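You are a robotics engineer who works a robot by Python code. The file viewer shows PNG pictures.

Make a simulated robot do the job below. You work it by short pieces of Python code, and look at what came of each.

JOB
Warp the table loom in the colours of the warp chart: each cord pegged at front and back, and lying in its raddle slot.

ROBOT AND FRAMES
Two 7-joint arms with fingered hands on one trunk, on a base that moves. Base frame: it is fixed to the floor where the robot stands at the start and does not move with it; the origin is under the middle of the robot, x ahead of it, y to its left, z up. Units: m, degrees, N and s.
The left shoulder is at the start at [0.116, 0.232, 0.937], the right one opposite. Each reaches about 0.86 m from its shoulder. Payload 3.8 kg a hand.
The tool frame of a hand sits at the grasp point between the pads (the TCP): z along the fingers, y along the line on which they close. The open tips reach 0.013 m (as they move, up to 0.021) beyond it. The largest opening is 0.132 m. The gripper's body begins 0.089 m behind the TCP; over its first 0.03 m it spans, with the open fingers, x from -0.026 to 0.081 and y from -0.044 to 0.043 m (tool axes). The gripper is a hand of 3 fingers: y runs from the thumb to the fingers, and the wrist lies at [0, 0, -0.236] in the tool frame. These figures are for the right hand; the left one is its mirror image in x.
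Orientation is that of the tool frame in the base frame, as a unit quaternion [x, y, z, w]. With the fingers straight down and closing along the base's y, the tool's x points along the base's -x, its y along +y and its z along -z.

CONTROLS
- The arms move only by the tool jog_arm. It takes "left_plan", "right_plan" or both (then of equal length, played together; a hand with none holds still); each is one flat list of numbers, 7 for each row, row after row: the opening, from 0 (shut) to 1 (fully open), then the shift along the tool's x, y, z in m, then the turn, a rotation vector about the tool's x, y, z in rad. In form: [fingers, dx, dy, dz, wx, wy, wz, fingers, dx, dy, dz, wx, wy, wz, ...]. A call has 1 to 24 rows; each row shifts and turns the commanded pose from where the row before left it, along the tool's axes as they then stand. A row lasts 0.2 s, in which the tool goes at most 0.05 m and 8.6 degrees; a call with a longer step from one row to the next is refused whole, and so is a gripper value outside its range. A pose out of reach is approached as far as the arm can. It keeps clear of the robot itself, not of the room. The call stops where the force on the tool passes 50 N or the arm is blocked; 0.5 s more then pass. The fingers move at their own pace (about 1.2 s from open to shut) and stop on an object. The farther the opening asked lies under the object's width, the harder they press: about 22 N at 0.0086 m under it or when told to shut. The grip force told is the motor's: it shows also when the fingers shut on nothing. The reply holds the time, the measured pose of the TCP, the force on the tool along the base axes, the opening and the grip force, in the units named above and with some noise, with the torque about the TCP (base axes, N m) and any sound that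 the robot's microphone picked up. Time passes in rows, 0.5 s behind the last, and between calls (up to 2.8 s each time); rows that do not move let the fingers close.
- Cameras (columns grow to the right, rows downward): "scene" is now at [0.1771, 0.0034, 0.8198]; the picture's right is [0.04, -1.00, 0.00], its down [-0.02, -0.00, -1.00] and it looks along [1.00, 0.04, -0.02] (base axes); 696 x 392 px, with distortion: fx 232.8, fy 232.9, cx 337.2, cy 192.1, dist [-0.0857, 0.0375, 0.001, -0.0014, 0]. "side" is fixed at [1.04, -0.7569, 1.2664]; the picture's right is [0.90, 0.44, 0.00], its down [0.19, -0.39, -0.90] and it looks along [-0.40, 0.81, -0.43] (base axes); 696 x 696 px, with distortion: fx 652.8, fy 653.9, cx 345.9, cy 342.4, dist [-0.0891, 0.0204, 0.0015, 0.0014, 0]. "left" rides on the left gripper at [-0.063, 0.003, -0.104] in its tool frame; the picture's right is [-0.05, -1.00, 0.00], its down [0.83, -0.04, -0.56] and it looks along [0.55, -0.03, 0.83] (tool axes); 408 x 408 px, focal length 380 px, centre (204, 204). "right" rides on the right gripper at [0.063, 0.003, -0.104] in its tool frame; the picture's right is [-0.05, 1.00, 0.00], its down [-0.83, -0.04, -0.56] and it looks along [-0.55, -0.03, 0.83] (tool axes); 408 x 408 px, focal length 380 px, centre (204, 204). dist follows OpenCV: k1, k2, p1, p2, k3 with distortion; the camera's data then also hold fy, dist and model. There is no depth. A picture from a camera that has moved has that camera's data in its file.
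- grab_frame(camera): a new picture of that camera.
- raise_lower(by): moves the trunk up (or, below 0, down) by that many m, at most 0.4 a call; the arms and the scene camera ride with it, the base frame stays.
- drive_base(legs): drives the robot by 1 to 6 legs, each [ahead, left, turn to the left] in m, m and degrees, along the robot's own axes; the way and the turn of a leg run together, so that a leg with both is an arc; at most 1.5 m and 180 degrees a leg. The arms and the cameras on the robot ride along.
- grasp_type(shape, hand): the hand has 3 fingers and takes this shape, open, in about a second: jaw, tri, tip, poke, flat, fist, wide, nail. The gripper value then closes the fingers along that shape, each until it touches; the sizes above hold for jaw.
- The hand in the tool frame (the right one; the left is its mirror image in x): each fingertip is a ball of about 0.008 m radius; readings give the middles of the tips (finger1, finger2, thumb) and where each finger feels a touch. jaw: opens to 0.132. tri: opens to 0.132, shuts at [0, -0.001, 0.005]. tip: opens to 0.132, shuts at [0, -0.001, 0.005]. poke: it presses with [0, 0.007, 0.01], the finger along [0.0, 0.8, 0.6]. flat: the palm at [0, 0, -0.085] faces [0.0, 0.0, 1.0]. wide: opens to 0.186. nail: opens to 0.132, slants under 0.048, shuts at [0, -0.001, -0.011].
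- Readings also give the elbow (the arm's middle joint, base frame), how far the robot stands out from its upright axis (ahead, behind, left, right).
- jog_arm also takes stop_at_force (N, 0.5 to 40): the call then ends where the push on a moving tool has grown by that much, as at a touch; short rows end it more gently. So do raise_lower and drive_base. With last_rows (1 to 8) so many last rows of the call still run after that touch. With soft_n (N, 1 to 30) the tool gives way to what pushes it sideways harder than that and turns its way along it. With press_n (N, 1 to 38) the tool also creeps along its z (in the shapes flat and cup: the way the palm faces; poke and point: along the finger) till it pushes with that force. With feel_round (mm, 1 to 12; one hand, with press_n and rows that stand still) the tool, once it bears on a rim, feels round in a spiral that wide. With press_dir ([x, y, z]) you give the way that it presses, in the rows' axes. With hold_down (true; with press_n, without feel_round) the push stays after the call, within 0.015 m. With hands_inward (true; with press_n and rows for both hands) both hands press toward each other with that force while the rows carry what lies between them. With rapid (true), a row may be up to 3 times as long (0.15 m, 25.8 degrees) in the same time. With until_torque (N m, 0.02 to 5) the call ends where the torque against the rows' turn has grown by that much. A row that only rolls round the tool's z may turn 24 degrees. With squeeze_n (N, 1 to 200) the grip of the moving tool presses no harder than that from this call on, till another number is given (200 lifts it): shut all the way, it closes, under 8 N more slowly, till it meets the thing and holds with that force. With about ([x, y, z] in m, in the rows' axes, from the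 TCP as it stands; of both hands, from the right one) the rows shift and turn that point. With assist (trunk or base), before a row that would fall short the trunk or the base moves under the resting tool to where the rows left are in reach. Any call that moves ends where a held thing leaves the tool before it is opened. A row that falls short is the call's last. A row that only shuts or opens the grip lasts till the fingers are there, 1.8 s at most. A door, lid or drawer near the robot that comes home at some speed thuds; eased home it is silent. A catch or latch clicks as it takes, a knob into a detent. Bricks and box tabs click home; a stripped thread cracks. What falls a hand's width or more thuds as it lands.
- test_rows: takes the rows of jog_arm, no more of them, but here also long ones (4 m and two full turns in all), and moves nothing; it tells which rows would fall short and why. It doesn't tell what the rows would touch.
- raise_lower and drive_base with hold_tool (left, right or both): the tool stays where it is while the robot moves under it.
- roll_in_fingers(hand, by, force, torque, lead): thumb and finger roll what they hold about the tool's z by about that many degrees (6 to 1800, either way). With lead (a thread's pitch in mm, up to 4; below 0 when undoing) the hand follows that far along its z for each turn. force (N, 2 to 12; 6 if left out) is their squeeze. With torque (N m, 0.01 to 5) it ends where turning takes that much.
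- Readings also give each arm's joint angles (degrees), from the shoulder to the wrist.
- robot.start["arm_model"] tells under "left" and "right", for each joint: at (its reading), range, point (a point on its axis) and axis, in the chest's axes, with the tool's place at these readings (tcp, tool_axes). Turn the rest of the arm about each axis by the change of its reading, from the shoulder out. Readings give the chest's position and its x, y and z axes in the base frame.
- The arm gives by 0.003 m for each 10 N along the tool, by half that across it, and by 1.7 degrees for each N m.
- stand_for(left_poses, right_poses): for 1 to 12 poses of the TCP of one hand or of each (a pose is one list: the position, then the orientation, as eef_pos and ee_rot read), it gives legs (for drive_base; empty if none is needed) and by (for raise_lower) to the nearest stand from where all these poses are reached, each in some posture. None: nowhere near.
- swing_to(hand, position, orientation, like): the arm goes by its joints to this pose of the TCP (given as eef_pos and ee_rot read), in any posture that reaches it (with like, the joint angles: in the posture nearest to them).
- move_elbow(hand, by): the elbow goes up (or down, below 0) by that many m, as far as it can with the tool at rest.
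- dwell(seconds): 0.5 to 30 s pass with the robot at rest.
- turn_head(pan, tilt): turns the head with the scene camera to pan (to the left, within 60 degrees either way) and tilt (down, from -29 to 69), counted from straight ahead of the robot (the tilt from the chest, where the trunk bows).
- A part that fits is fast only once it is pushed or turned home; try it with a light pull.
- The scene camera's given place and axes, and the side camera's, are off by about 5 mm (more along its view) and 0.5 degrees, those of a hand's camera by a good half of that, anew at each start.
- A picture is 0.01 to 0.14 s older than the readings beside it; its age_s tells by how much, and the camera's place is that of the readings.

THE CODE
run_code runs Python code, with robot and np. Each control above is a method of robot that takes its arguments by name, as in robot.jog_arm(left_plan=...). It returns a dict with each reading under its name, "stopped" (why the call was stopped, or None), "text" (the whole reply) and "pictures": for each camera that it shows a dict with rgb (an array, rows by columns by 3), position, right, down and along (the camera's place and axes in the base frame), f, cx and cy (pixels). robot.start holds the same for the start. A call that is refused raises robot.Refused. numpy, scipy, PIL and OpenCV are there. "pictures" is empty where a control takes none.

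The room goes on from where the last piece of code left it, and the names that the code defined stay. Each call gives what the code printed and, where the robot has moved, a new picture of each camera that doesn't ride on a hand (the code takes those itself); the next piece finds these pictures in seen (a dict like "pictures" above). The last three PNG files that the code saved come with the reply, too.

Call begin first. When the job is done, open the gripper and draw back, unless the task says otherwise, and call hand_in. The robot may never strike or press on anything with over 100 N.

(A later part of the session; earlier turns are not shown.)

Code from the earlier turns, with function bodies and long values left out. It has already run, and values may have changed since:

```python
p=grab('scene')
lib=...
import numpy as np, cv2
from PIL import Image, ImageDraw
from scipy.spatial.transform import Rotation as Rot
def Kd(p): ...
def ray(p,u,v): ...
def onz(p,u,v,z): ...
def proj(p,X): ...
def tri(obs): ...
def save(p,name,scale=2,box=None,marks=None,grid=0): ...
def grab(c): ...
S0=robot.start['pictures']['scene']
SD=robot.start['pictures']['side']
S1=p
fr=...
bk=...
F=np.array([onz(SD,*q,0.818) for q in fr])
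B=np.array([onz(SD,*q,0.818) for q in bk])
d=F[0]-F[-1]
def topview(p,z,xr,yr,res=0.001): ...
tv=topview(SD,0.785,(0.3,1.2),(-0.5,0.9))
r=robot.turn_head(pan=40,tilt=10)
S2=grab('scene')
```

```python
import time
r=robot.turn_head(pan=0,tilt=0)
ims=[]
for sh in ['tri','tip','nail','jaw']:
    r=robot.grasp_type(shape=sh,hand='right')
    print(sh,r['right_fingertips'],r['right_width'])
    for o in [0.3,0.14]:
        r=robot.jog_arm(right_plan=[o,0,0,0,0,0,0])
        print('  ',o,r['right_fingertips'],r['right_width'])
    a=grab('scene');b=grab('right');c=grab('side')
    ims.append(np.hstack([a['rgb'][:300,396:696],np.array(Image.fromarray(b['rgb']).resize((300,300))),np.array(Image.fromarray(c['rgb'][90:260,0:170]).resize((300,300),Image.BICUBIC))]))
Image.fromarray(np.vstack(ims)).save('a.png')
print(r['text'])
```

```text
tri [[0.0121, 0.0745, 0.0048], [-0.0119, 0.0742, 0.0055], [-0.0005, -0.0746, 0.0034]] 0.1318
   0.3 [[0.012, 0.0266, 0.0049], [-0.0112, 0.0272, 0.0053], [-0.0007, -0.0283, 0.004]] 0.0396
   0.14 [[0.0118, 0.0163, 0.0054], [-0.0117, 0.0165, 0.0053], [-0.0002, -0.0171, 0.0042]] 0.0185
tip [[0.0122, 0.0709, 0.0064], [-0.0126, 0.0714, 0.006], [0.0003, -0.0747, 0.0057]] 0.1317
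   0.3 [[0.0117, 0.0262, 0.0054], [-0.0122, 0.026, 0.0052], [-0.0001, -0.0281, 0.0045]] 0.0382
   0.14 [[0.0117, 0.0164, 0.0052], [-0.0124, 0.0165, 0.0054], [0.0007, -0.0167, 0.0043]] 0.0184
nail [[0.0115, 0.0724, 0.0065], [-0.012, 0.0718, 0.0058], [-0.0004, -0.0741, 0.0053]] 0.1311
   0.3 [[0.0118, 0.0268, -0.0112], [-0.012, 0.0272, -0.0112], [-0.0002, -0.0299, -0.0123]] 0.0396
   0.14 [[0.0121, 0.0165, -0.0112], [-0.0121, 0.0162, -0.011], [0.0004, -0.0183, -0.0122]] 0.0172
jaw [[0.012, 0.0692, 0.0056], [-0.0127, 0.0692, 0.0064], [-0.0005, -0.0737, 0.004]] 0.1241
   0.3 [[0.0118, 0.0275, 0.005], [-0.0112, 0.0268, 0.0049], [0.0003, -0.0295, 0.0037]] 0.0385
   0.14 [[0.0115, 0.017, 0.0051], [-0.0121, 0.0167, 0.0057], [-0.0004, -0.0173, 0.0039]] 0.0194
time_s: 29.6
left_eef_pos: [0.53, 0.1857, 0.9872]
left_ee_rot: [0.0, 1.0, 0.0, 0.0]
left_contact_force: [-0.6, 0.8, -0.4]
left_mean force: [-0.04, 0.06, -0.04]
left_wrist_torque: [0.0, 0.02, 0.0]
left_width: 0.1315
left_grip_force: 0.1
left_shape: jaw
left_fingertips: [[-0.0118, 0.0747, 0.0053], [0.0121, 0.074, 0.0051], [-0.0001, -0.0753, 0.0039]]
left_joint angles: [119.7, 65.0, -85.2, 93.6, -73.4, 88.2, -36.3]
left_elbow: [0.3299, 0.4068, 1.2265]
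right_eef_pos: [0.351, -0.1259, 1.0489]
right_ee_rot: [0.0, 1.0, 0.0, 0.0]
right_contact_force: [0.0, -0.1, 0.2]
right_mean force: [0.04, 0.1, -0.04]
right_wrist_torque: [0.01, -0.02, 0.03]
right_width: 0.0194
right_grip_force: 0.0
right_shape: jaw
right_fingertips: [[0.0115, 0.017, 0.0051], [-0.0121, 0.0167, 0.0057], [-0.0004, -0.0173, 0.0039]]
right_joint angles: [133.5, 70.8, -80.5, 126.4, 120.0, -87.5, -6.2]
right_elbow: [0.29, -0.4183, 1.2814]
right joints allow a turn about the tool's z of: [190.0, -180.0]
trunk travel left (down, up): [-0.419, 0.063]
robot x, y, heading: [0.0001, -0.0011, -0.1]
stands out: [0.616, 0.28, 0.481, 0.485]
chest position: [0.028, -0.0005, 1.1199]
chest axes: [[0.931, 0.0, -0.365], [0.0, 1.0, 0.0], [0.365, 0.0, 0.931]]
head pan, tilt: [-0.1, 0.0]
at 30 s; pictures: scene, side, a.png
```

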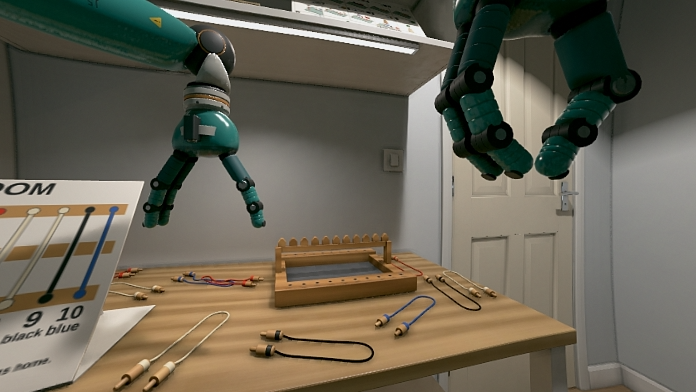

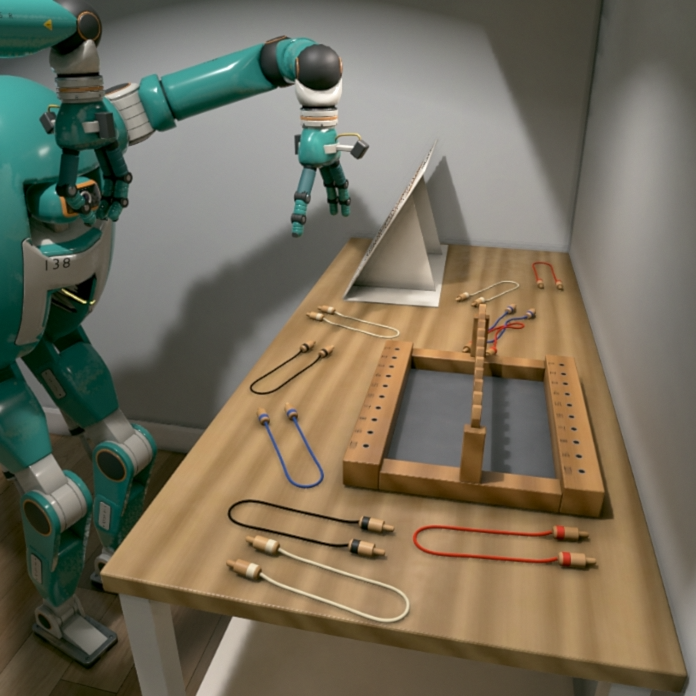

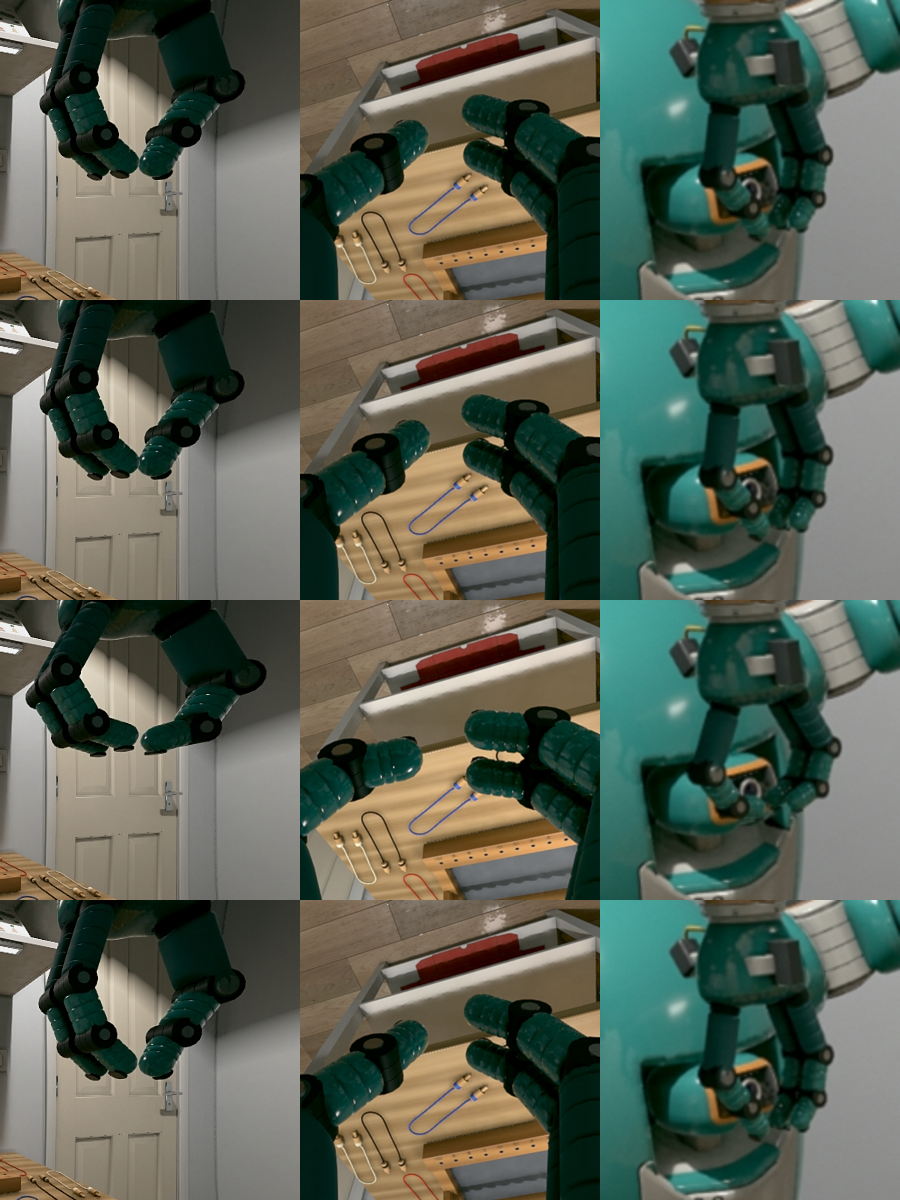

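```python
lib2 = r'''
import time
from scipy.spatial.transform import Slerp
from scipy.optimize import least_squares
ANG=np.radians(14.2); ORG=np.array([0.862,-0.003,0.0])
RT=Rot.from_euler('z',ANG).as_matrix()
def W(u,v=None,z=None):
    q=np.array(u,float) if v is None else np.array([u,v,z],float)
    return q@RT.T+ORG
def T(x): return (np.array(x,float)-ORG)@RT
ST={}
GR={'left':1.0,'right':1.0}
def upd(r):
    for k,v in r.items():
        if k!='pictures': ST[k]=v
    for line in r.get('text','').split('\n'):
        if any(w in line for w in ('sound','heard','click','thud','cut short','stopped','bump','fell','left the')): print('   !!',line)
    if r.get('stopped'): print('   STOPPED:',r['stopped'])
    return r
def pose(h):
    return T(ST[h+'_eef_pos']), RT.T@Rot.from_quat(ST[h+'_ee_rot']).as_matrix()
def force(h): return np.array(ST[h+'_contact_force'])@RT
def mkrows(p0,R0,way,g0,step=0.04,astep=7.5):
    rows=[];p=np.array(p0,float);R=R0;g=g0
    for w in way:
        p1=np.array(w[0],float);R1=w[1] if w[1] is not None else R
        g1=w[2] if len(w)>2 and w[2] is not None else g
        st=w[3] if len(w)>3 else step
        rv=Rot.from_matrix(R.T@R1).as_rotvec()
        n=max(1,int(np.ceil(max(np.linalg.norm(p1-p)/st,np.degrees(np.linalg.norm(rv))/astep)-1e-9)))
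        dR=Rot.from_rotvec(rv/n).as_matrix();dp=(p1-p)/n
        for i in range(n):
            rows.append([g1,*(R.T@dp),*(rv/n)]);R=R@dR
        p=p1;R=R1;g=g1
    return rows,g
def flat(rows): return [float(x) for r in rows for x in r]
def path(h,way,step=0.04,astep=7.5,test=True,**kw):
    p,R=pose(h)
    rows,g=mkrows(p,R,way,GR[h],step,astep)
    r=None
    for i in range(0,len(rows),24):
        ch=rows[i:i+24]
        r=upd(robot.jog_arm(**{h+'_plan':flat(ch)},**kw))
        GR[h]=ch[-1][0]
        if r['stopped']: break
    return r
def goto(h,p,R=None,g=None,step=0.04,fix=False,**kw):
    r=path(h,[(p,R,g)],step,**kw)
    if fix and not r['stopped']:
        r=path(h,[(p,R,g)],step)
    return r
def rel(h,d,g=None,step=0.04,**kw):
    p,R=pose(h); return goto(h,p+np.array(d),R,g,step,**kw)
def grip(h,g,**kw):
    GR[h]=g
    return upd(robot.jog_arm(**{h+'_plan':[g,0,0,0,0,0,0]},**kw))
def test(h,way):
    p,R=pose(h)
    rows,g=mkrows(p,R,way,GR[h],0.3,40)
    return robot.test_rows(**{h+'_plan':flat(rows)})['text']
def swing(h,p,R,like=None):
    kw={} if like is None else {'like':[float(x) for x in like]}
    return upd(robot.swing_to(hand=h,position=[float(x) for x in W(p)],orientation=[float(x) for x in Rot.from_matrix(RT@R).as_quat()],**kw))
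def base():
    x,y,a=ST['robot x, y, heading'];q=T([x,y,0]);return np.array([q[0],q[1],a-np.degrees(ANG)])
def drive_to(u,v,a=0,**kw):
    b=base();d=Rot.from_euler('z',-b[2],degrees=True).apply([u-b[0],v-b[1],0])
    da=a-b[2];legs=[]
    if np.hypot(d[0],d[1])>0.004: legs.append([float(d[0]),float(d[1]),0.])
    if abs(da)>0.7: legs.append([0.,0.,float(da)])
    if legs: return upd(robot.drive_base(legs=legs,**kw))
def head(pan,tilt): return upd(robot.turn_head(pan=pan,tilt=tilt))
def show(hs=('left','right')):
    if isinstance(hs,str): hs=(hs,)
    for h in hs:
        p,R=pose(h)
        print(h,'p',p,'x',R[:,0].round(2),'z',R[:,2].round(2),'w',ST[h+'_width'],'gf',ST[h+'_grip_force'],'F',force(h).round(1),'q',ST[h+'_joint angles'],'elb',T(ST[h+'_elbow']).round(2))
    print('base',base().round(3),'trunk',ST['trunk travel left (down, up)'],'t',ST['time_s'])
def cam(c):
    p=dict(grab(c))
    p['position']=T(p['position'])
    for k in ('right','down','along'): p[k]=np.array(p[k])@RT
    if c in ('left','right'): p['pose']=pose(c)
    return p
def toT(p):
    p=dict(p);p['position']=T(p['position'])
    for k in ('right','down','along'): p[k]=np.array(p[k])@RT
    return p
# orientation: tool z leans by 'tilt' from straight down toward heading 'hd' (deg, table frame); camera 'up' => on the upper side, else under
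def ori(h,hd,tilt,up=True):
    a=np.radians(hd);t=np.radians(tilt);e=np.array([np.cos(a),np.sin(a),0]);k=np.array([0,0,1.])
    z=np.sin(t)*e-np.cos(t)*k; c=np.cos(t)*e+np.sin(t)*k
    if not up: c=-c
    x=c if h=='right' else -c
    return np.stack([x,np.cross(z,x),z],1)
AM=robot.start['arm_model']
def chest(b=None):
    cp=T(ST['chest position']);cR=RT.T@np.array(ST['chest axes']).T
    if b is not None:
        b0=base();Rz=Rot.from_euler('z',b[2]-b0[2],degrees=True).as_matrix()
        cp=Rz@(cp-[b0[0],b0[1],0])+[b[0],b[1],0];cR=Rz@cR
    return cp,cR
def rodr(a,t):
    K=np.array([[0,-a[2],a[1]],[a[2],0,-a[0]],[-a[1],a[0],0]]);return np.eye(3)+np.sin(t)*K+(1-np.cos(t))*K@K
def fk(h,q,ch=None):
    m=AM[h];R=np.eye(3);t=np.zeros(3);pts=[];ax=[]
    for i in range(7):
        a=np.array(m['axis'][i]);a=a/np.linalg.norm(a);o=np.array(m['point'][i])
        pts.append(R@o+t);ax.append(R@a)
        Ri=rodr(a,np.radians(q[i]-m['at'][i]));t=R@(o-Ri@o)+t;R=R@Ri
    cp,cR=ch or chest()
    return cR@(R@np.array(m['tcp'])+t)+cp, cR@R@np.array(m['tool_axes']).T, np.array(pts)@cR.T+cp, np.array(ax)@cR.T
def ik(h,p,R,q0,ch=None,it=60,mg=3):
    ch=ch or chest();rg=np.array(AM[h]['range']);lo=rg[:,0]+mg;hi=rg[:,1]-mg;mid=rg.mean(1);half=(rg[:,1]-rg[:,0])/2
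    q=np.clip(np.array(q0,float),lo,hi)
    for k in range(it):
        P,Q,pts,ax=fk(h,q,ch)
        e=np.r_[p-P,0.2*Rot.from_matrix(R@Q.T).as_rotvec()]
        if np.linalg.norm(e)<3e-4 and k>8: break
        J=np.vstack([np.cross(ax,P-pts).T,0.2*ax.T])
        for _ in range(3):
            Jp=J.T@np.linalg.inv(J@J.T+1e-4*np.eye(6))
            s=(q-mid)/half
            dq=Jp@e+((np.eye(7)-Jp@J)@(-0.25*s**5) if k<it-10 else 0)
            bad=((q<=lo+1e-6)&(dq<0))|((q>=hi-1e-6)&(dq>0))
            if not bad.any(): break
            J[:,bad]=0
        dq=np.degrees(dq);dq*=min(1,20/max(1e-9,np.abs(dq).max()))
        q=np.clip(q+dq,lo,hi)
    P,Q,pts,ax=fk(h,q,ch)
    e=np.r_[p-P,0.2*Rot.from_matrix(R@Q.T).as_rotvec()]
    return q,np.linalg.norm(e),pts
def iks(h,p,R,ch=None):
    out=[];s=1 if h=='left' else -1
    for q5 in (-120,-40,40,120):
      for q6 in (-60,60):
        for q7 in (-90,90):
            q,e,pts=ik(h,p,R,[90,45,-50,70,q5,q6,q7],ch)
            if e<0.002 and not any(np.abs(q[4:]-o[0][4:]).max()<40 for o in out): out.append((q,pts))
    return out
'''
open('lib2.py','w').write(lib2); exec(lib2)
upd(r); GR['right']=0.14
for h in ('left','right'):
    P,Q,pts,ax=fk(h,ST[h+'_joint angles']);print(P-pose(h)[0],np.degrees(Rot.from_matrix(Q@pose(h)[1].T).magnitude()),pts[[1,3,5]])
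show()
r=upd(robot.drive_base(legs=[[0,-0.12,0],[0,0,14.3]]))
show(); print(ST['stands out'])
drive_to(-0.72,0.0,0)
show(); print(ST['stands out'])
head(0,30)
```

```text
[-0.0005 -0.0018  0.0011] 0.028004118137404825 [[-0.7062  0.4226  1.1332]
 [-0.4142  0.5279  1.2254]
 [-0.276   0.2627  1.2246]]
[ 0.0002 -0.0004  0.0005] 0.10814508491895727 [[-0.8219 -0.0295  1.1378]
 [-0.6537 -0.2647  1.2835]
 [-0.5256  0.0056  1.2857]]
left p [-0.2756  0.2644  0.9872] x [-0.97  0.25  0.  ] z [ 0.  0. -1.] w 0.1315 gf 0.1 F [-0.4  0.9 -0.4] q [119.7, 65.0, -85.2, 93.6, -73.4, 88.2, -36.3] elb [-0.42  0.53  1.23]
right p [-0.5255  0.0062  1.0489] x [-0.97  0.25  0.  ] z [ 0.  0. -1.] w 0.0194 gf 0.0 F [-0.  -0.1  0.2] q [133.5, 70.8, -80.5, 126.4, 120.0, -87.5, -6.2] elb [-0.66 -0.26  1.28]
base [ -0.835   0.213 -14.3  ] trunk [-0.419, 0.063] t 29.6
left p [-0.3361  0.2802  0.9871] x [-1.  0.  0.] z [ 0.  0. -1.] w 0.1315 gf 0.1 F [ 0.3 -0.3  0.7] q [119.7, 65.0, -85.2, 93.6, -73.4, 88.2, -36.3] elb [-0.54  0.5   1.22]
right p [-0.5149 -0.03    1.0481] x [-1.  0. -0.] z [ 0. -0. -1.] w 0.0183 gf 0.1 F [ 0.3 -0.9  0. ] q [133.5, 70.8, -80.5, 126.4, 120.0, -87.6, -6.2] elb [-0.57 -0.32  1.28]
base [-0.863  0.097 -0.2  ] trunk [-0.417, 0.065] t 32.4
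[0.616, 0.28, 0.481, 0.485]
left p [-0.1933  0.1848  0.9866] x [-1.  0.  0.] z [ 0.  0. -1.] w 0.1315 gf 0.0 F [ 0.3  0.2 -0.5] q [119.7, 65.0, -85.2, 93.6, -73.4, 88.2, -36.3] elb [-0.39  0.41  1.22]
right p [-0.3719 -0.1265  1.048 ] x [-1.  0. -0.] z [ 0. -0. -1.] w 0.0183 gf 0.0 F [-0.8  1.1 -0.7] q [133.5, 70.8, -80.5, 126.4, 120.0, -87.5, -6.2] elb [-0.43 -0.42  1.28]
base [-0.722 -0.    -0.3  ] trunk [-0.417, 0.065] t 34.2
[0.617, 0.28, 0.481, 0.485]
at 36 s; pictures: scene, side
```

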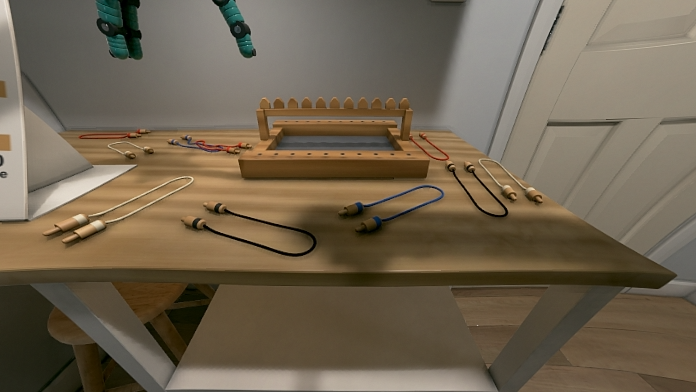

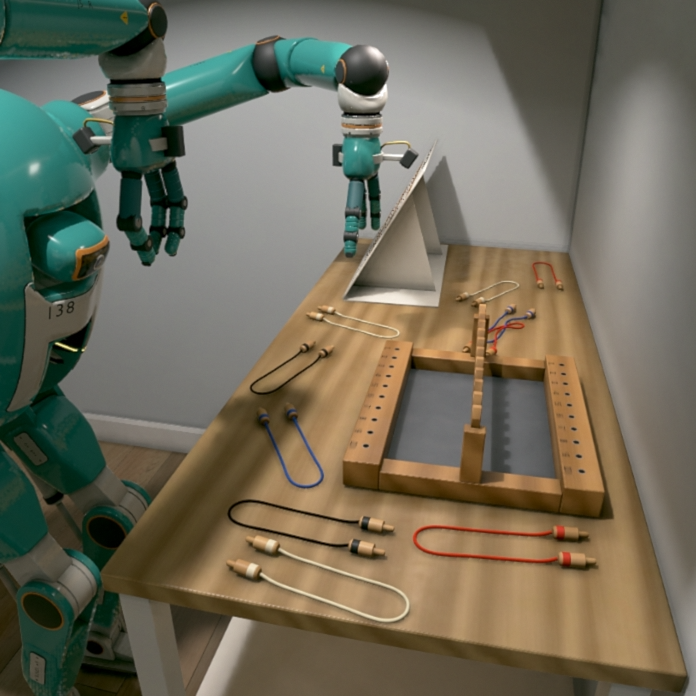

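```python
goto('left',[-0.36,0.26,1.03])
grip('right',1.0)
PICS=[]
goto('right',[-0.24,-0.1,0.88],ori('right',0,0,False))
show('right')
a=cam('right');PICS.append(a)
goto('right',[-0.12,-0.06,0.92],ori('right',0,0,False))
b=cam('right');PICS.append(b)
goto('right',[-0.12,-0.06,0.92],ori('right',90,0,False))
show('right')
c=cam('right');PICS.append(c)
save(a,'a.png',2);save(b,'b.png',2);save(c,'c.png',2)
```

```text
right p [-0.2413 -0.0987  0.8797] x [-1.  0. -0.] z [ 0. -0. -1.] w 0.1306 gf 0.1 F [-0.  -0.1 -0.2] q [115.1, 54.3, -91.7, 103.3, 98.7, -74.8, -18.2] elb [-0.36 -0.36  1.19]
base [-0.722 -0.    -0.3  ] trunk [-0.417, 0.065] t 40.1
right p [-0.1189 -0.0616  0.9202] x [ 0. -1.  0.] z [ 0. -0. -1.] w 0.1306 gf 0.0 F [-0.1  0.1 -0.6] q [115.6, 37.3, -84.3, 64.0, 100.9, -86.0, -129.3] elb [-0.33 -0.28  1.17]
base [-0.722 -0.    -0.3  ] trunk [-0.417, 0.065] t 44.1
at 44 s; pictures: scene, side, a.png, b.png, c.png
```

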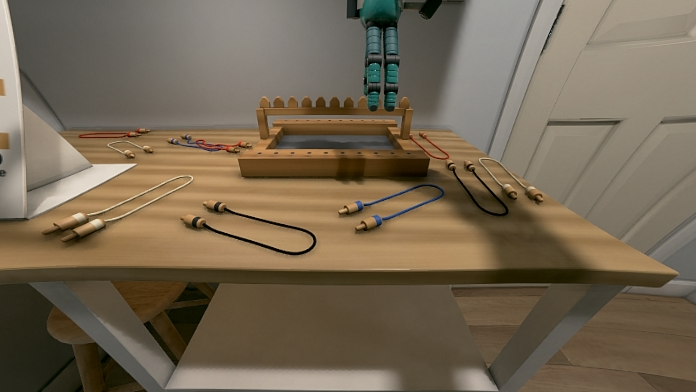

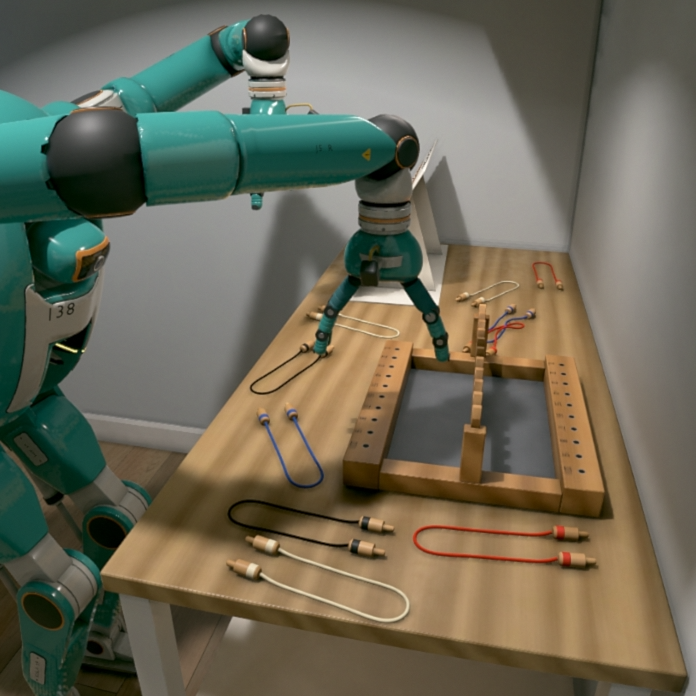

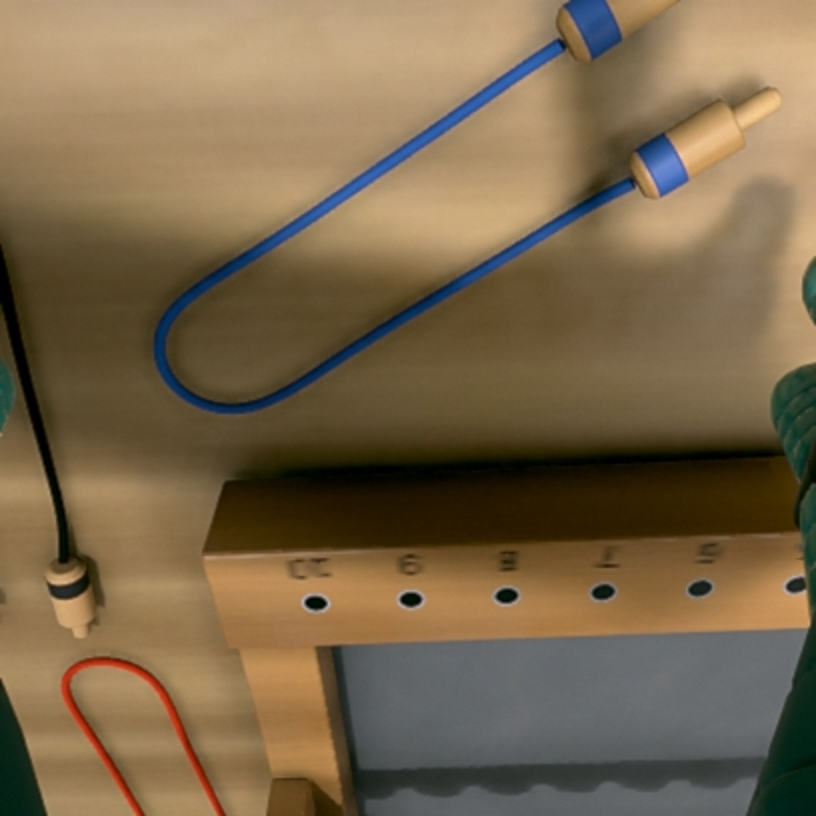

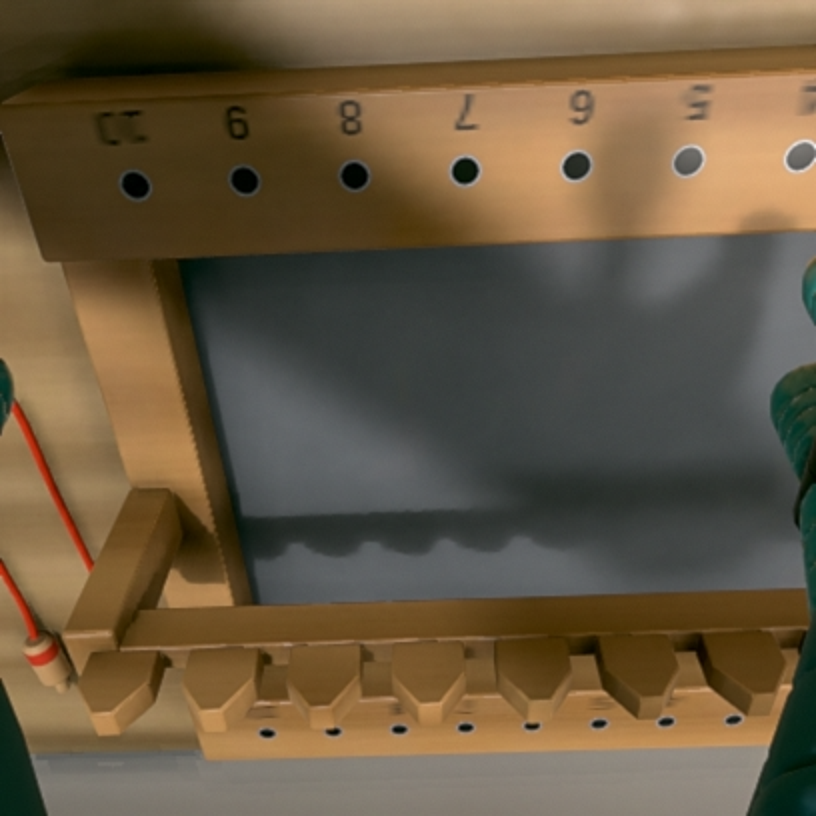

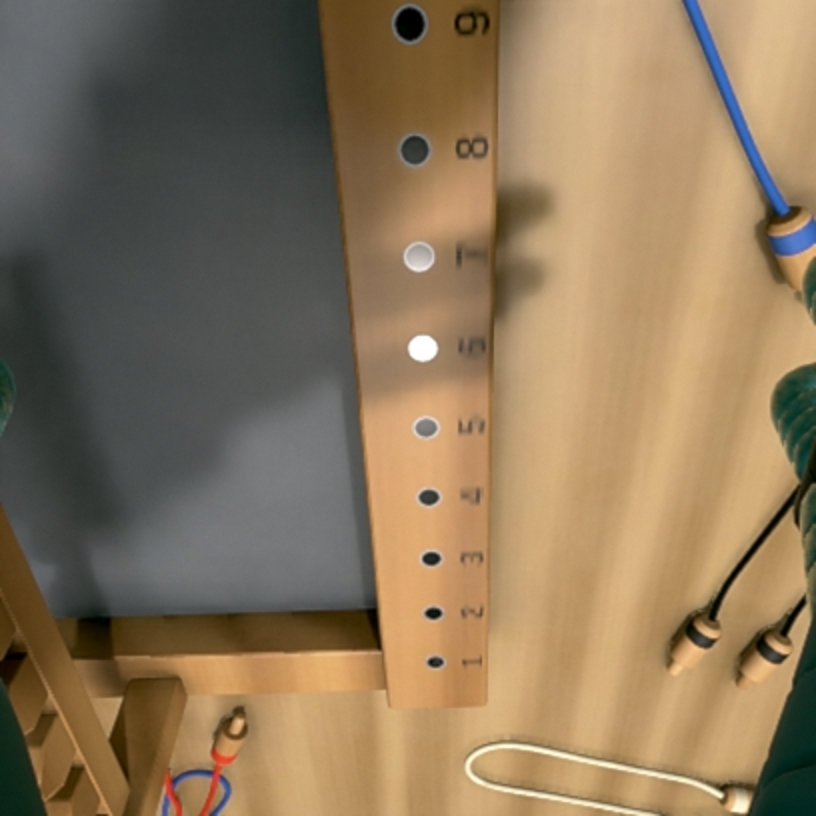

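```python
zc=0.786
q=[onz(a,x/2,y/2,zc) for x,y in [(635,181),(733,120),(780,95),(646,171),(675,156),(663,133),(689,180),(765,87),(773,108)]]
print(np.array(q));n=lambda i,j:round(np.linalg.norm(q[i]-q[j]),4)
print('top->shoulder',n(0,1),'stub',n(1,2),'dome',n(0,3),'band',n(3,4),'dia',n(5,6),'stubdia',n(7,8))
pts=[(565,45),(450,122),(330,203),(200,287),(168,320),(160,350),(170,380),(200,403),(240,408),(290,388),(400,320),(520,247),(635,183)]
c3=np.array([onz(a,x/2,y/2,0.78) for x,y in pts]);print('cord',np.linalg.norm(np.diff(c3,axis=0),axis=1).sum())
lib3=r'''
ZB=0.818
HOLE={}
for i in range(1,11):
    HOLE['f',i]=np.array([-0.125,0.135-0.03*(i-1),ZB]);HOLE['b',i]=np.array([0.125,0.135-0.03*(i-1),ZB])
def patch(p,c,half=0.011,res=0.00025):
    s=np.arange(-half,half+1e-9,res);U,V=np.meshgrid(s,s,indexing='ij')
    P=np.stack([c[0]+U.ravel(),c[1]+V.ravel(),np.full(U.size,c[2])],1)
    uv=proj(p,P).reshape(U.shape+(2,)).astype(np.float32)
    H,Wd=p['rgb'].shape[:2]
    if uv.min()<0 or uv[...,0].max()>Wd-1 or uv[...,1].max()>H-1: return None,s
    return cv2.remap(p['rgb'],uv[...,0],uv[...,1],cv2.INTER_LINEAR),s
def findhole(p,c,half=0.011):
    if (c-p['position'])@p['along']<0.03: return None
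    im,s=patch(p,c,half)
    if im is None: return None
    f=im.astype(float);d=f[...,0]-f[...,2]
    bg=np.median(d)
    if bg<18: return None
    m=(cv2.GaussianBlur(d,(0,0),1)<0.5*bg).astype(np.uint8)
    n,lab,st,ce=cv2.connectedComponentsWithStats(m)
    best=None
    for k in range(1,n):
        x,y,w,h,A=st[k];dia=2*np.sqrt(A/np.pi)*0.25
        if 6.8<dia<10.5 and 0.75<w/h<1.33 and A/(w*h)>0.7 and x>0 and y>0 and x+w<len(s) and y+h<len(s):
            X=c+[s[0]+ce[k][1]*0.00025,s[0]+ce[k][0]*0.00025,0]
            if best is None or np.linalg.norm(X-c)<np.linalg.norm(best-c): best=X
    return best
'''
open('lib3.py','w').write(lib3); exec(lib3)
for P_,R_ in [([-0.125,0.0,0.875],ori('right',90,45,True)),([-0.125,-0.08,0.875],ori('right',60,50,True)),([-0.125,0.05,0.90],ori('right',20,30,True))]:
    print([ (np.round(q).astype(int)) for q,_ in iks('right',np.array(P_),R_)])
for p in PICS:
    print([(k,((findhole(p,c)-c)*1000).round(1)[:2].tolist()) for k,c in HOLE.items() if findhole(p,c) is not None])
```

```text
[[-0.24   -0.0389  0.786 ]
 [-0.254  -0.0162  0.786 ]
 [-0.2593 -0.0057  0.786 ]
 [-0.2424 -0.0363  0.786 ]
 [-0.2459 -0.0294  0.786 ]
 [-0.2518 -0.0332  0.786 ]
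 [-0.2394 -0.0249  0.786 ]
 [-0.2614 -0.0098  0.786 ]
 [-0.2563 -0.0068  0.786 ]]
top->shoulder 0.0267 stub 0.0117 dome 0.0035 band 0.0078 dia 0.0149 stubdia 0.0059
cord 0.3162408142728438
[array([ 129,   36, -142,   72, -152,  -44,  -19]), array([  82,   40,  -47,   72,  -79,   67, -143]), array([ 78,  36, -37,  72,  93, -74,  38]), array([ 127,   39, -135,   72,   18,   42,  167])]
[array([ 101,   67,  -93,  100,  -73,   18, -109]), array([ 124,   61, -128,   99, -150,   -8,  -19]), array([ 58,  43, -22,  98,  70, -65,  70]), array([ 128,   58, -135,   99,   56,   11,  139]), array([ 117,   64, -117,   99,  -25,    7, -149]), array([104,  67, -98, 100, 111, -16,  69])]
[array([ 148,   21, -138,   89,  -74,   23,  -21]), array([  99,   33,  -66,   90, -123,   79,  -32]), array([  73,    0,  -16,   89,    9, -105,  110]), array([115,  36, -88,  90,  69, -64, 157])]
[(('f', 6), [3.6, 1.0]), (('f', 7), [3.6, 1.1]), (('f', 8), [3.5, 1.0]), (('f', 9), [3.5, 0.9]), (('f', 10), [3.5, 0.8])]
[(('b', 3), [2.9, 0.8]), (('b', 4), [2.9, 0.5]), (('f', 5), [3.4, 1.8]), (('b', 5), [2.9, 0.8]), (('f', 6), [3.3, 2.1]), (('b', 6), [3.9, 0.5]), (('f', 7), [3.2, 1.8]), (('b', 7), [2.7, 0.8]), (('f', 8), [3.2, 1.8]), (('b', 8), [2.7, 0.8]), (('f', 9), [3.0, 1.8]), (('f', 10), [2.9, 1.7]), (('b', 10), [2.5, 0.8])]
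[]
at 44 s; pictures: none, as the robot has not moved
```

```python
c=PICS[2]
print(onz(c,415/2,150/2,ZB),onz(c,426/2,427/2,ZB),onz(c,435/2,662/2,ZB))
for P_,R_ in [([-0.125,-0.02,0.875],ori('right',60,25,False)),([-0.125,0.06,0.90],ori('right',20,15,False)),([-0.125,0.0,0.90],ori('right',-30,0,False)),([-0.125,-0.02,0.90],ori('right',120,15,False)),([-0.125,-0.02,0.90],ori('right',60,-15,False))]:
    q,e,_=ik('right',np.array(P_),R_,ST['right_joint angles'])
    print(q.round(),round(e,4))
    if e<0.002:
        goto('right',P_,R_); robot.dwell(seconds=0.5); PICS.append(cam('right')); show('right')
im=np.vstack([np.hstack([p['rgb'] for p in PICS[3:6]]),np.hstack([p['rgb'] for p in (PICS[6:]+PICS[:3])[:3]])])
Image.fromarray(im).save('a.png')
```

```text
[-0.1209 -0.068   0.818 ] [-0.1207  0.0226  0.818 ] [-0.1202  0.1437  0.818 ]
[103.  48. -78.  86.  90. -58. -90.] 0.0
right p [-0.126  -0.019   0.8751] x [-0.45 -0.78 -0.43] z [ 0.22  0.37 -0.9 ] w 0.1306 gf 0.1 F [ 1.2 -0.   0.4] q [104.4, 48.2, -81.1, 86.3, 91.9, -56.1, -89.2] elb [-0.35 -0.35  1.13]
base [-0.722 -0.    -0.3  ] trunk [-0.417, 0.065] t 45.8
[115.  27. -83.  70.  86. -74. -41.] 0.0
right p [-0.125   0.0606  0.8989] x [-0.91 -0.33 -0.25] z [ 0.24  0.08 -0.97] w 0.1306 gf 0.1 F [0.4 0.7 0. ] q [116.8, 27.3, -85.9, 69.5, 89.3, -72.4, -41.6] elb [-0.33 -0.22  1.16]
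base [-0.722 -0.    -0.3  ] trunk [-0.417, 0.065] t 47.8
[115.  27. -83.  56.  99. -86.  -7.] 0.0
right p [-0.1251 -0.001   0.8992] x [-0.87  0.5  -0.  ] z [ 0.  0. -1.] w 0.1306 gf 0.1 F [-0.4  0.8  0.1] q [115.8, 27.4, -85.6, 56.3, 101.0, -84.3, -7.4] elb [-0.33 -0.22  1.16]
base [-0.722 -0.    -0.3  ] trunk [-0.417, 0.065] t 50.3
[ 107.   32.  -71.   54.  103.  -87. -166.] 0.0002
right p [-0.1244 -0.0199  0.9002] x [ 0.48 -0.84 -0.26] z [-0.13  0.23 -0.96] w 0.1306 gf 0.1 F [-0.1 -0.1 -0.3] q [107.6, 32.2, -72.4, 53.4, 104.0, -87.2, -166.3] elb [-0.33 -0.26  1.13]
base [-0.722 -0.    -0.3  ] trunk [-0.417, 0.065] t 55.3
[ 117.   12.  -86.   27.   97. -101. -111.] 0.0003
right p [-0.1246 -0.0192  0.902 ] x [-0.48 -0.84  0.26] z [-0.13 -0.23 -0.96] w 0.1306 gf 0.1 F [-0.9 -0.2  0.7] q [116.6, 11.7, -85.4, 27.5, 96.2, -101.1, -110.8] elb [-0.34 -0.14  1.14]
base [-0.722 -0.    -0.3  ] trunk [-0.417, 0.065] t 58.1
at 59 s; pictures: scene, side, a.png
```

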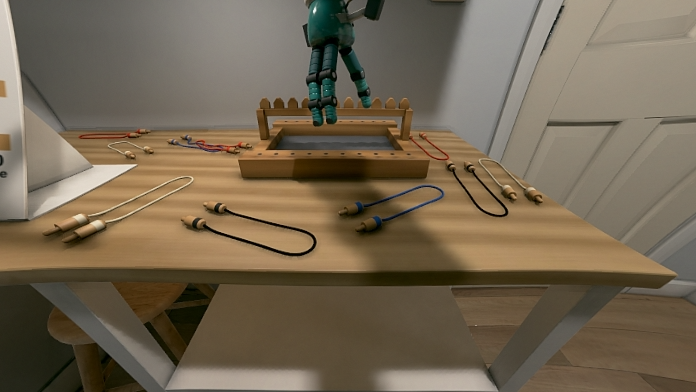

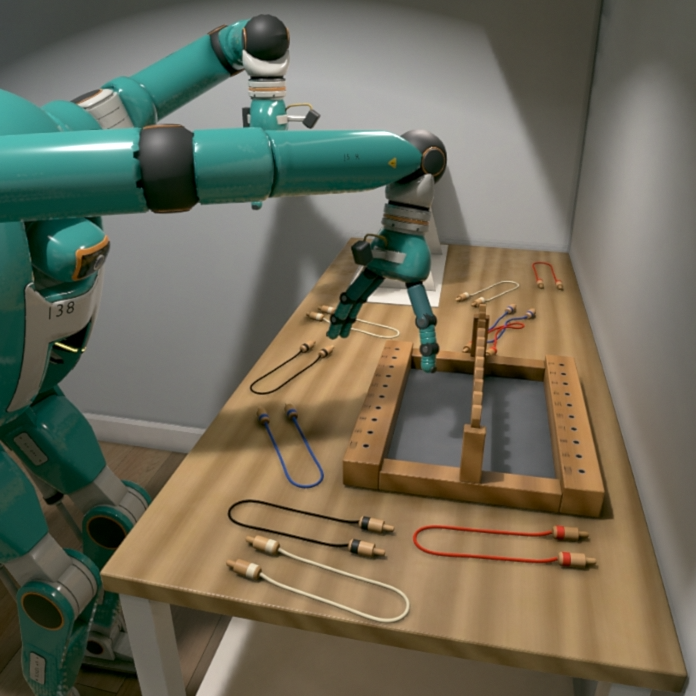

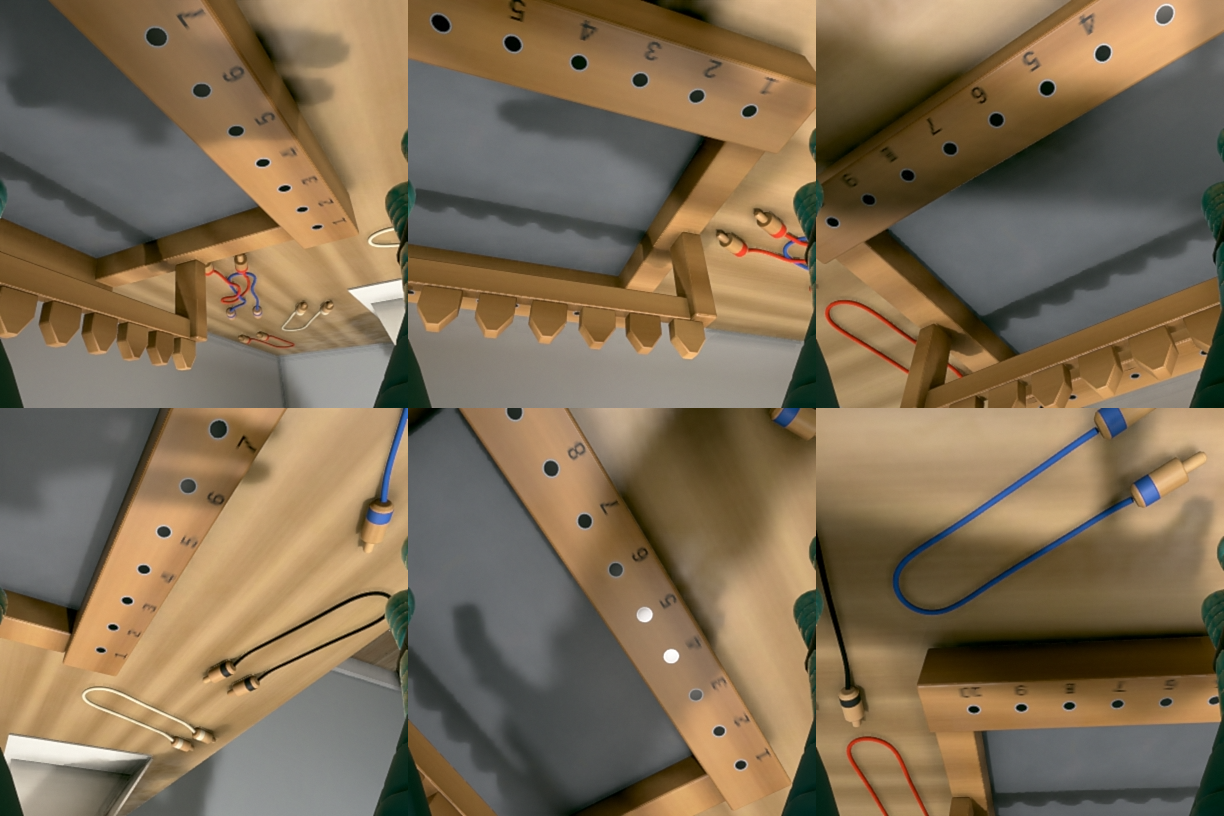

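```python
path('right',[([-0.2,-0.1,0.97],ori('right',60,0,False)),([-0.33,-0.27,1.0],ori('right',60,0,False))])
def track(h,way,q=None,ch=None,p=None,R=None,verbose=True):
    if p is None: p,R=pose(h)
    q=np.array(ST[h+'_joint angles'] if q is None else q,float);worst=0;out=[]
    for w in way:
        p1=np.array(w[0],float);R1=w[1] if w[1] is not None else R
        rv=Rot.from_matrix(R.T@R1).as_rotvec()
        n=max(1,int(np.ceil(max(np.linalg.norm(p1-p)/0.06,np.degrees(np.linalg.norm(rv))/15))))
        wm=0
        for i in range(1,n+1):
            q,e,pts=ik(h,p+(p1-p)*i/n,R@Rot.from_rotvec(rv*i/n).as_matrix(),q,ch,it=25,mg=1);wm=max(wm,e)
        if verbose: print('  ',q.round().astype(int),round(wm,4),'elb',pts[3].round(2),'wr',pts[5].round(2))
        p,R=p1,R1;worst=max(worst,wm)
    return worst,q
way=[([-0.3,0.15,1.0],ori('left',-90,0,False)),([-0.125,0.06,0.92],ori('left',-90,0,False)),([-0.125,0.02,0.875],ori('left',-60,25,False)),([-0.125,-0.06,0.90],ori('left',-20,15,False)),([-0.125,0.0,0.90],ori('left',30,0,False)),([-0.12,0.06,0.93],ori('left',0,5,False)),([-0.125,0.02,0.90],ori('left',-120,15,False)),([-0.125,0.02,0.90],ori('left',-60,-15,False))]
e,q=track('left',way)
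LP=[]
if e<0.003:
    for i,w in enumerate(way):
        r=goto('left',*w)
        if r['stopped']: break
        if i: robot.dwell(seconds=0.5); LP.append(cam('left'))
    show('left')
    Image.fromarray(np.vstack([np.hstack([p['rgb'] for p in LP[0:3]]),np.hstack([p['rgb'] for p in LP[3:6]])])).save('a.png')
```

```text
[125  70 -84 117 -70  86  72] 0.0 elb [-0.42  0.43  1.25] wr [-0.3   0.15  1.24]
   [118  38 -90  66 -75  83  51] 0.0 elb [-0.33  0.27  1.19] wr [-0.13  0.06  1.16]
   [106  49 -83  86 -86  55  90] 0.0 elb [-0.35  0.35  1.14] wr [-0.17  0.11  1.09]
   [117  28 -86  70 -91  72 139] 0.0001 elb [-0.33  0.22  1.16] wr [-0.18 -0.04  1.13]
   [ 123   27 -101   56  -65   77  170] 0.0002 elb [-0.33  0.21  1.19] wr [-0.12 -0.    1.14]
   [124  40 -99  71 -71  75 143] 0.0002 elb [-0.34  0.28  1.22] wr [-0.14  0.06  1.17]
   [111  34 -83  55 -68  82  13] 0.0001 elb [-0.33  0.26  1.15] wr [-0.09  0.07  1.13]
   [119  12 -97  28 -72  98  69] 0.0002 elb [-0.34  0.13  1.15] wr [-0.09 -0.03  1.13]
left p [-0.1256  0.0219  0.9008] x [ 0.48 -0.84 -0.26] z [-0.14  0.23 -0.96] w 0.1315 gf 0.1 F [-0.1 -0.8  0. ] q [117.9, 11.7, -94.4, 27.2, -74.8, 98.6, 68.5] elb [-0.34  0.13  1.14]
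base [-0.722 -0.    -0.3  ] trunk [-0.417, 0.065] t 81.3
at 82 s; pictures: scene, side, a.png
```

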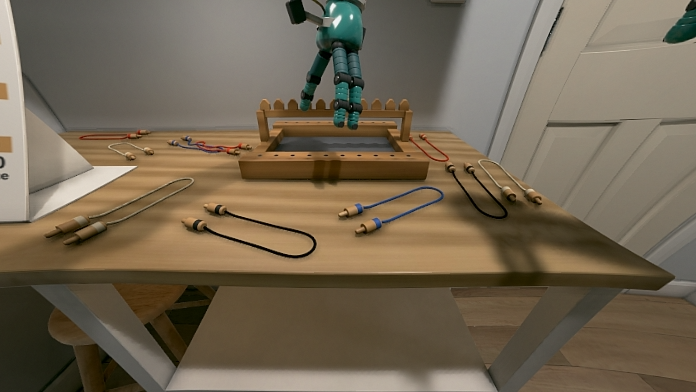

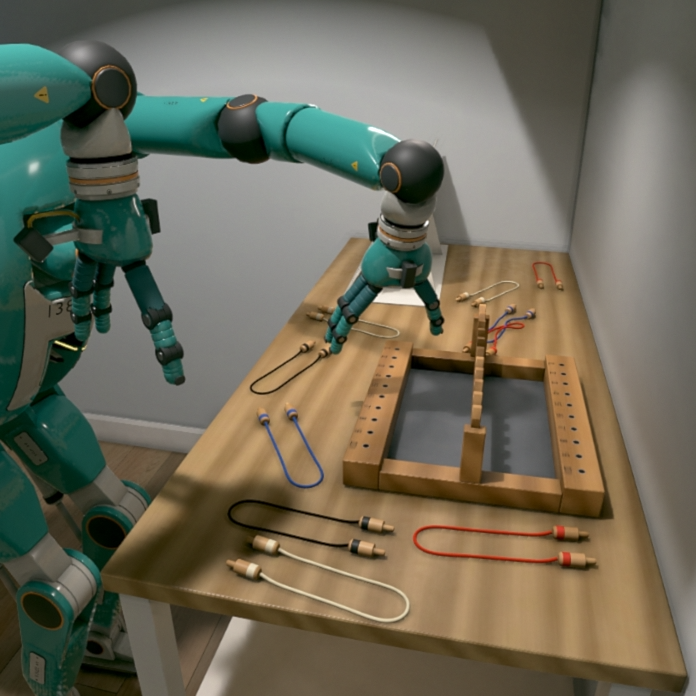

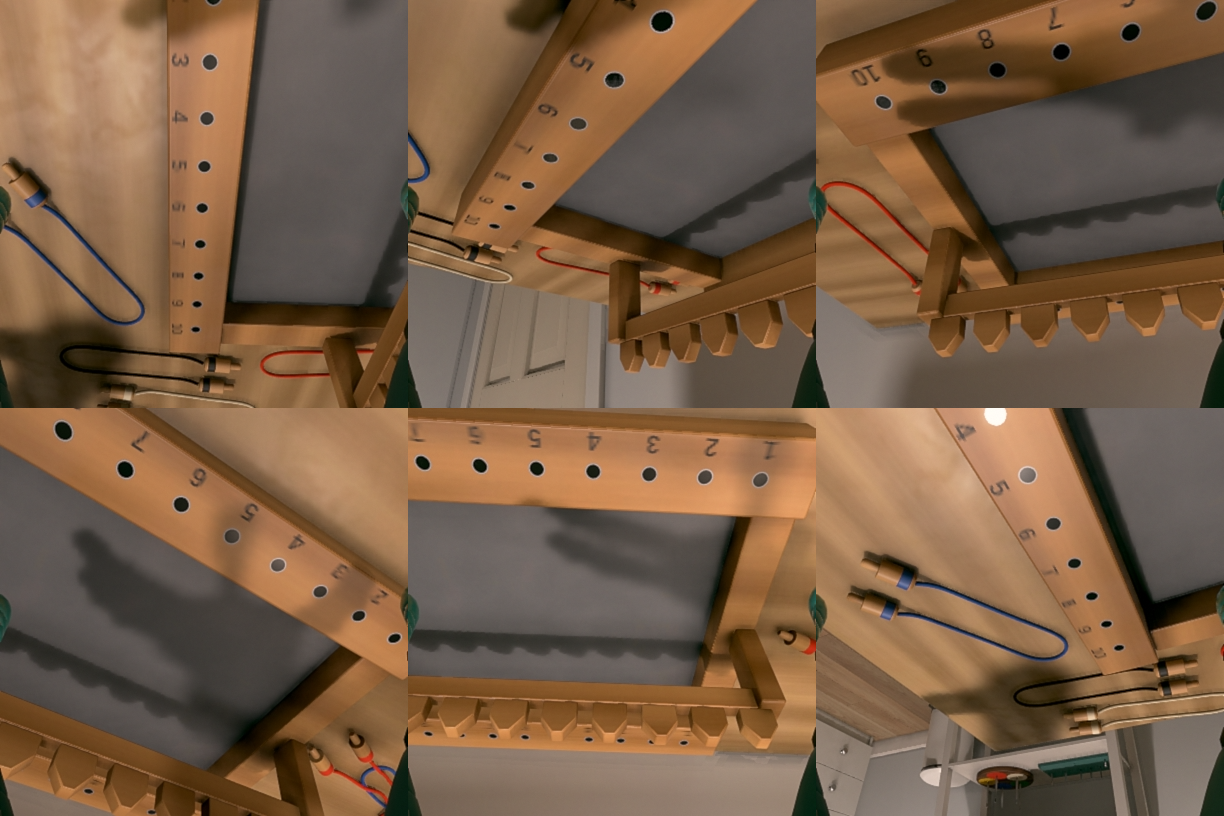

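```python
goto('left',[-0.3,0.2,1.0],ori('left',-60,0,False))
for k in HOLE: HOLE[k]=HOLE[k]+[0.004,0.005,0]
obs=[]
for h,PP in (('right',PICS),('left',LP)):
    for j,p in enumerate(PP):
        for k,c in HOLE.items():
            if k[0]=='b' and not (h=='right' and j==1 and k[1] in (3,5,7,8,10)): continue
            X=findhole(p,c,0.014)
            if X is not None: obs.append((h,j,k,proj(p,X)))
print(len(obs))
def corr(p,x):
    q=dict(p);Rc=np.stack([p['right'],p['down'],p['along']],1)
    R2=Rc@Rot.from_rotvec(x[3:6]).as_matrix()
    q['position']=p['position']+Rc@x[:3];q['right'],q['down'],q['along']=R2.T
    return q
def holepos(k,L):
    u=-0.125 if k[0]=='f' else 0.125;v=0.135-0.03*(k[1]-1)
    return np.array([L[0]+u*np.cos(L[3])-v*np.sin(L[3]),L[1]+u*np.sin(L[3])+v*np.cos(L[3]),L[2]])
allp=[('right',j) for j in range(len(PICS))]+[('left',j) for j in range(len(LP))]
def res(x,raw=False):
    out=[]
    cs={}
    for n,(h,j) in enumerate(allp):
        p=(PICS if h=='right' else LP)[j]
        cs[h,j]=corr(p,(x[4:10] if h=='right' else x[10:16])+x[16+6*n:22+6*n])
    for h,j,k,uv in obs: out+=list((proj(cs[h,j],holepos(k,x[:4]))-uv)/0.4)
    if raw: return np.array(out)*0.4
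    return np.r_[out,x[4:16]/np.tile([.004]*3+[.007]*3,2),x[16:]/np.tile([.0005]*3+[.0015]*3,len(allp))]
x0=np.zeros(16+6*len(allp));x0[2]=ZB
sol=least_squares(res,x0,loss='soft_l1',x_scale=0.001)
x=sol.x;print('loom',x[:4],np.degrees(x[3]));print('R',x[4:10]);print('L',x[10:16]);print(np.abs(res(x,True)).mean(),np.abs(res(x,True)).max())
print((x[16:].reshape(-1,6)*1000).round(1))
print('sd',np.sqrt(np.diag(np.linalg.inv(sol.jac.T@sol.jac)))[:16])
```

```text
98
loom [0.0007 0.0038 0.8202 0.0022] 0.12654294427315904
R [ 0.0012 -0.002  -0.0026 -0.0023  0.006  -0.0029]
L [-0.0004 -0.0024  0.0005 -0.0003  0.0001  0.0001]
0.0683721512415408 0.3713720127040432
[[-0.3  0.3 -0.  -0.7 -0.6  0.1]
 [-0.5  0.5 -0.2 -0.4 -0.8 -1. ]
 [ 0.9 -0.5  0.2  1.4  0.4  1. ]
 [-0.7  0.3 -0.3 -1.3 -0.2  0.2]
 [ 0.2  0.   0.5 -0.2  0.3 -0.1]
 [ 0.2 -0.1  1.2  0.2  0.7  0.2]
 [ 0.3 -0.4 -0.2  0.6  0.2  0.3]
 [-0.1 -0.2 -0.6  0.2  0.2 -0.8]
 [-0.2 -0.4 -0.4  0.5 -0.3 -0.4]
 [-0.3  0.6 -0.1 -1.1 -0.6 -0.3]
 [-0.1 -0.2 -0.2  0.3 -0.  -0.4]
 [ 0.9 -0.1  0.5  0.1  0.5  0.4]
 [ 0.2  0.7 -0.  -0.8  0.2  0.5]
 [-1.2 -0.2 -0.1  0.4 -0.8 -0.3]
 [ 0.6 -0.   0.5  0.4  0.9  0.5]]
sd [0.0003 0.0004 0.0009 0.0027 0.0005 0.0007 0.0007 0.0017 0.0023 0.0024 0.0006 0.0008 0.0007 0.0022 0.0027 0.0026]
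at 84 s; pictures: scene, side
```

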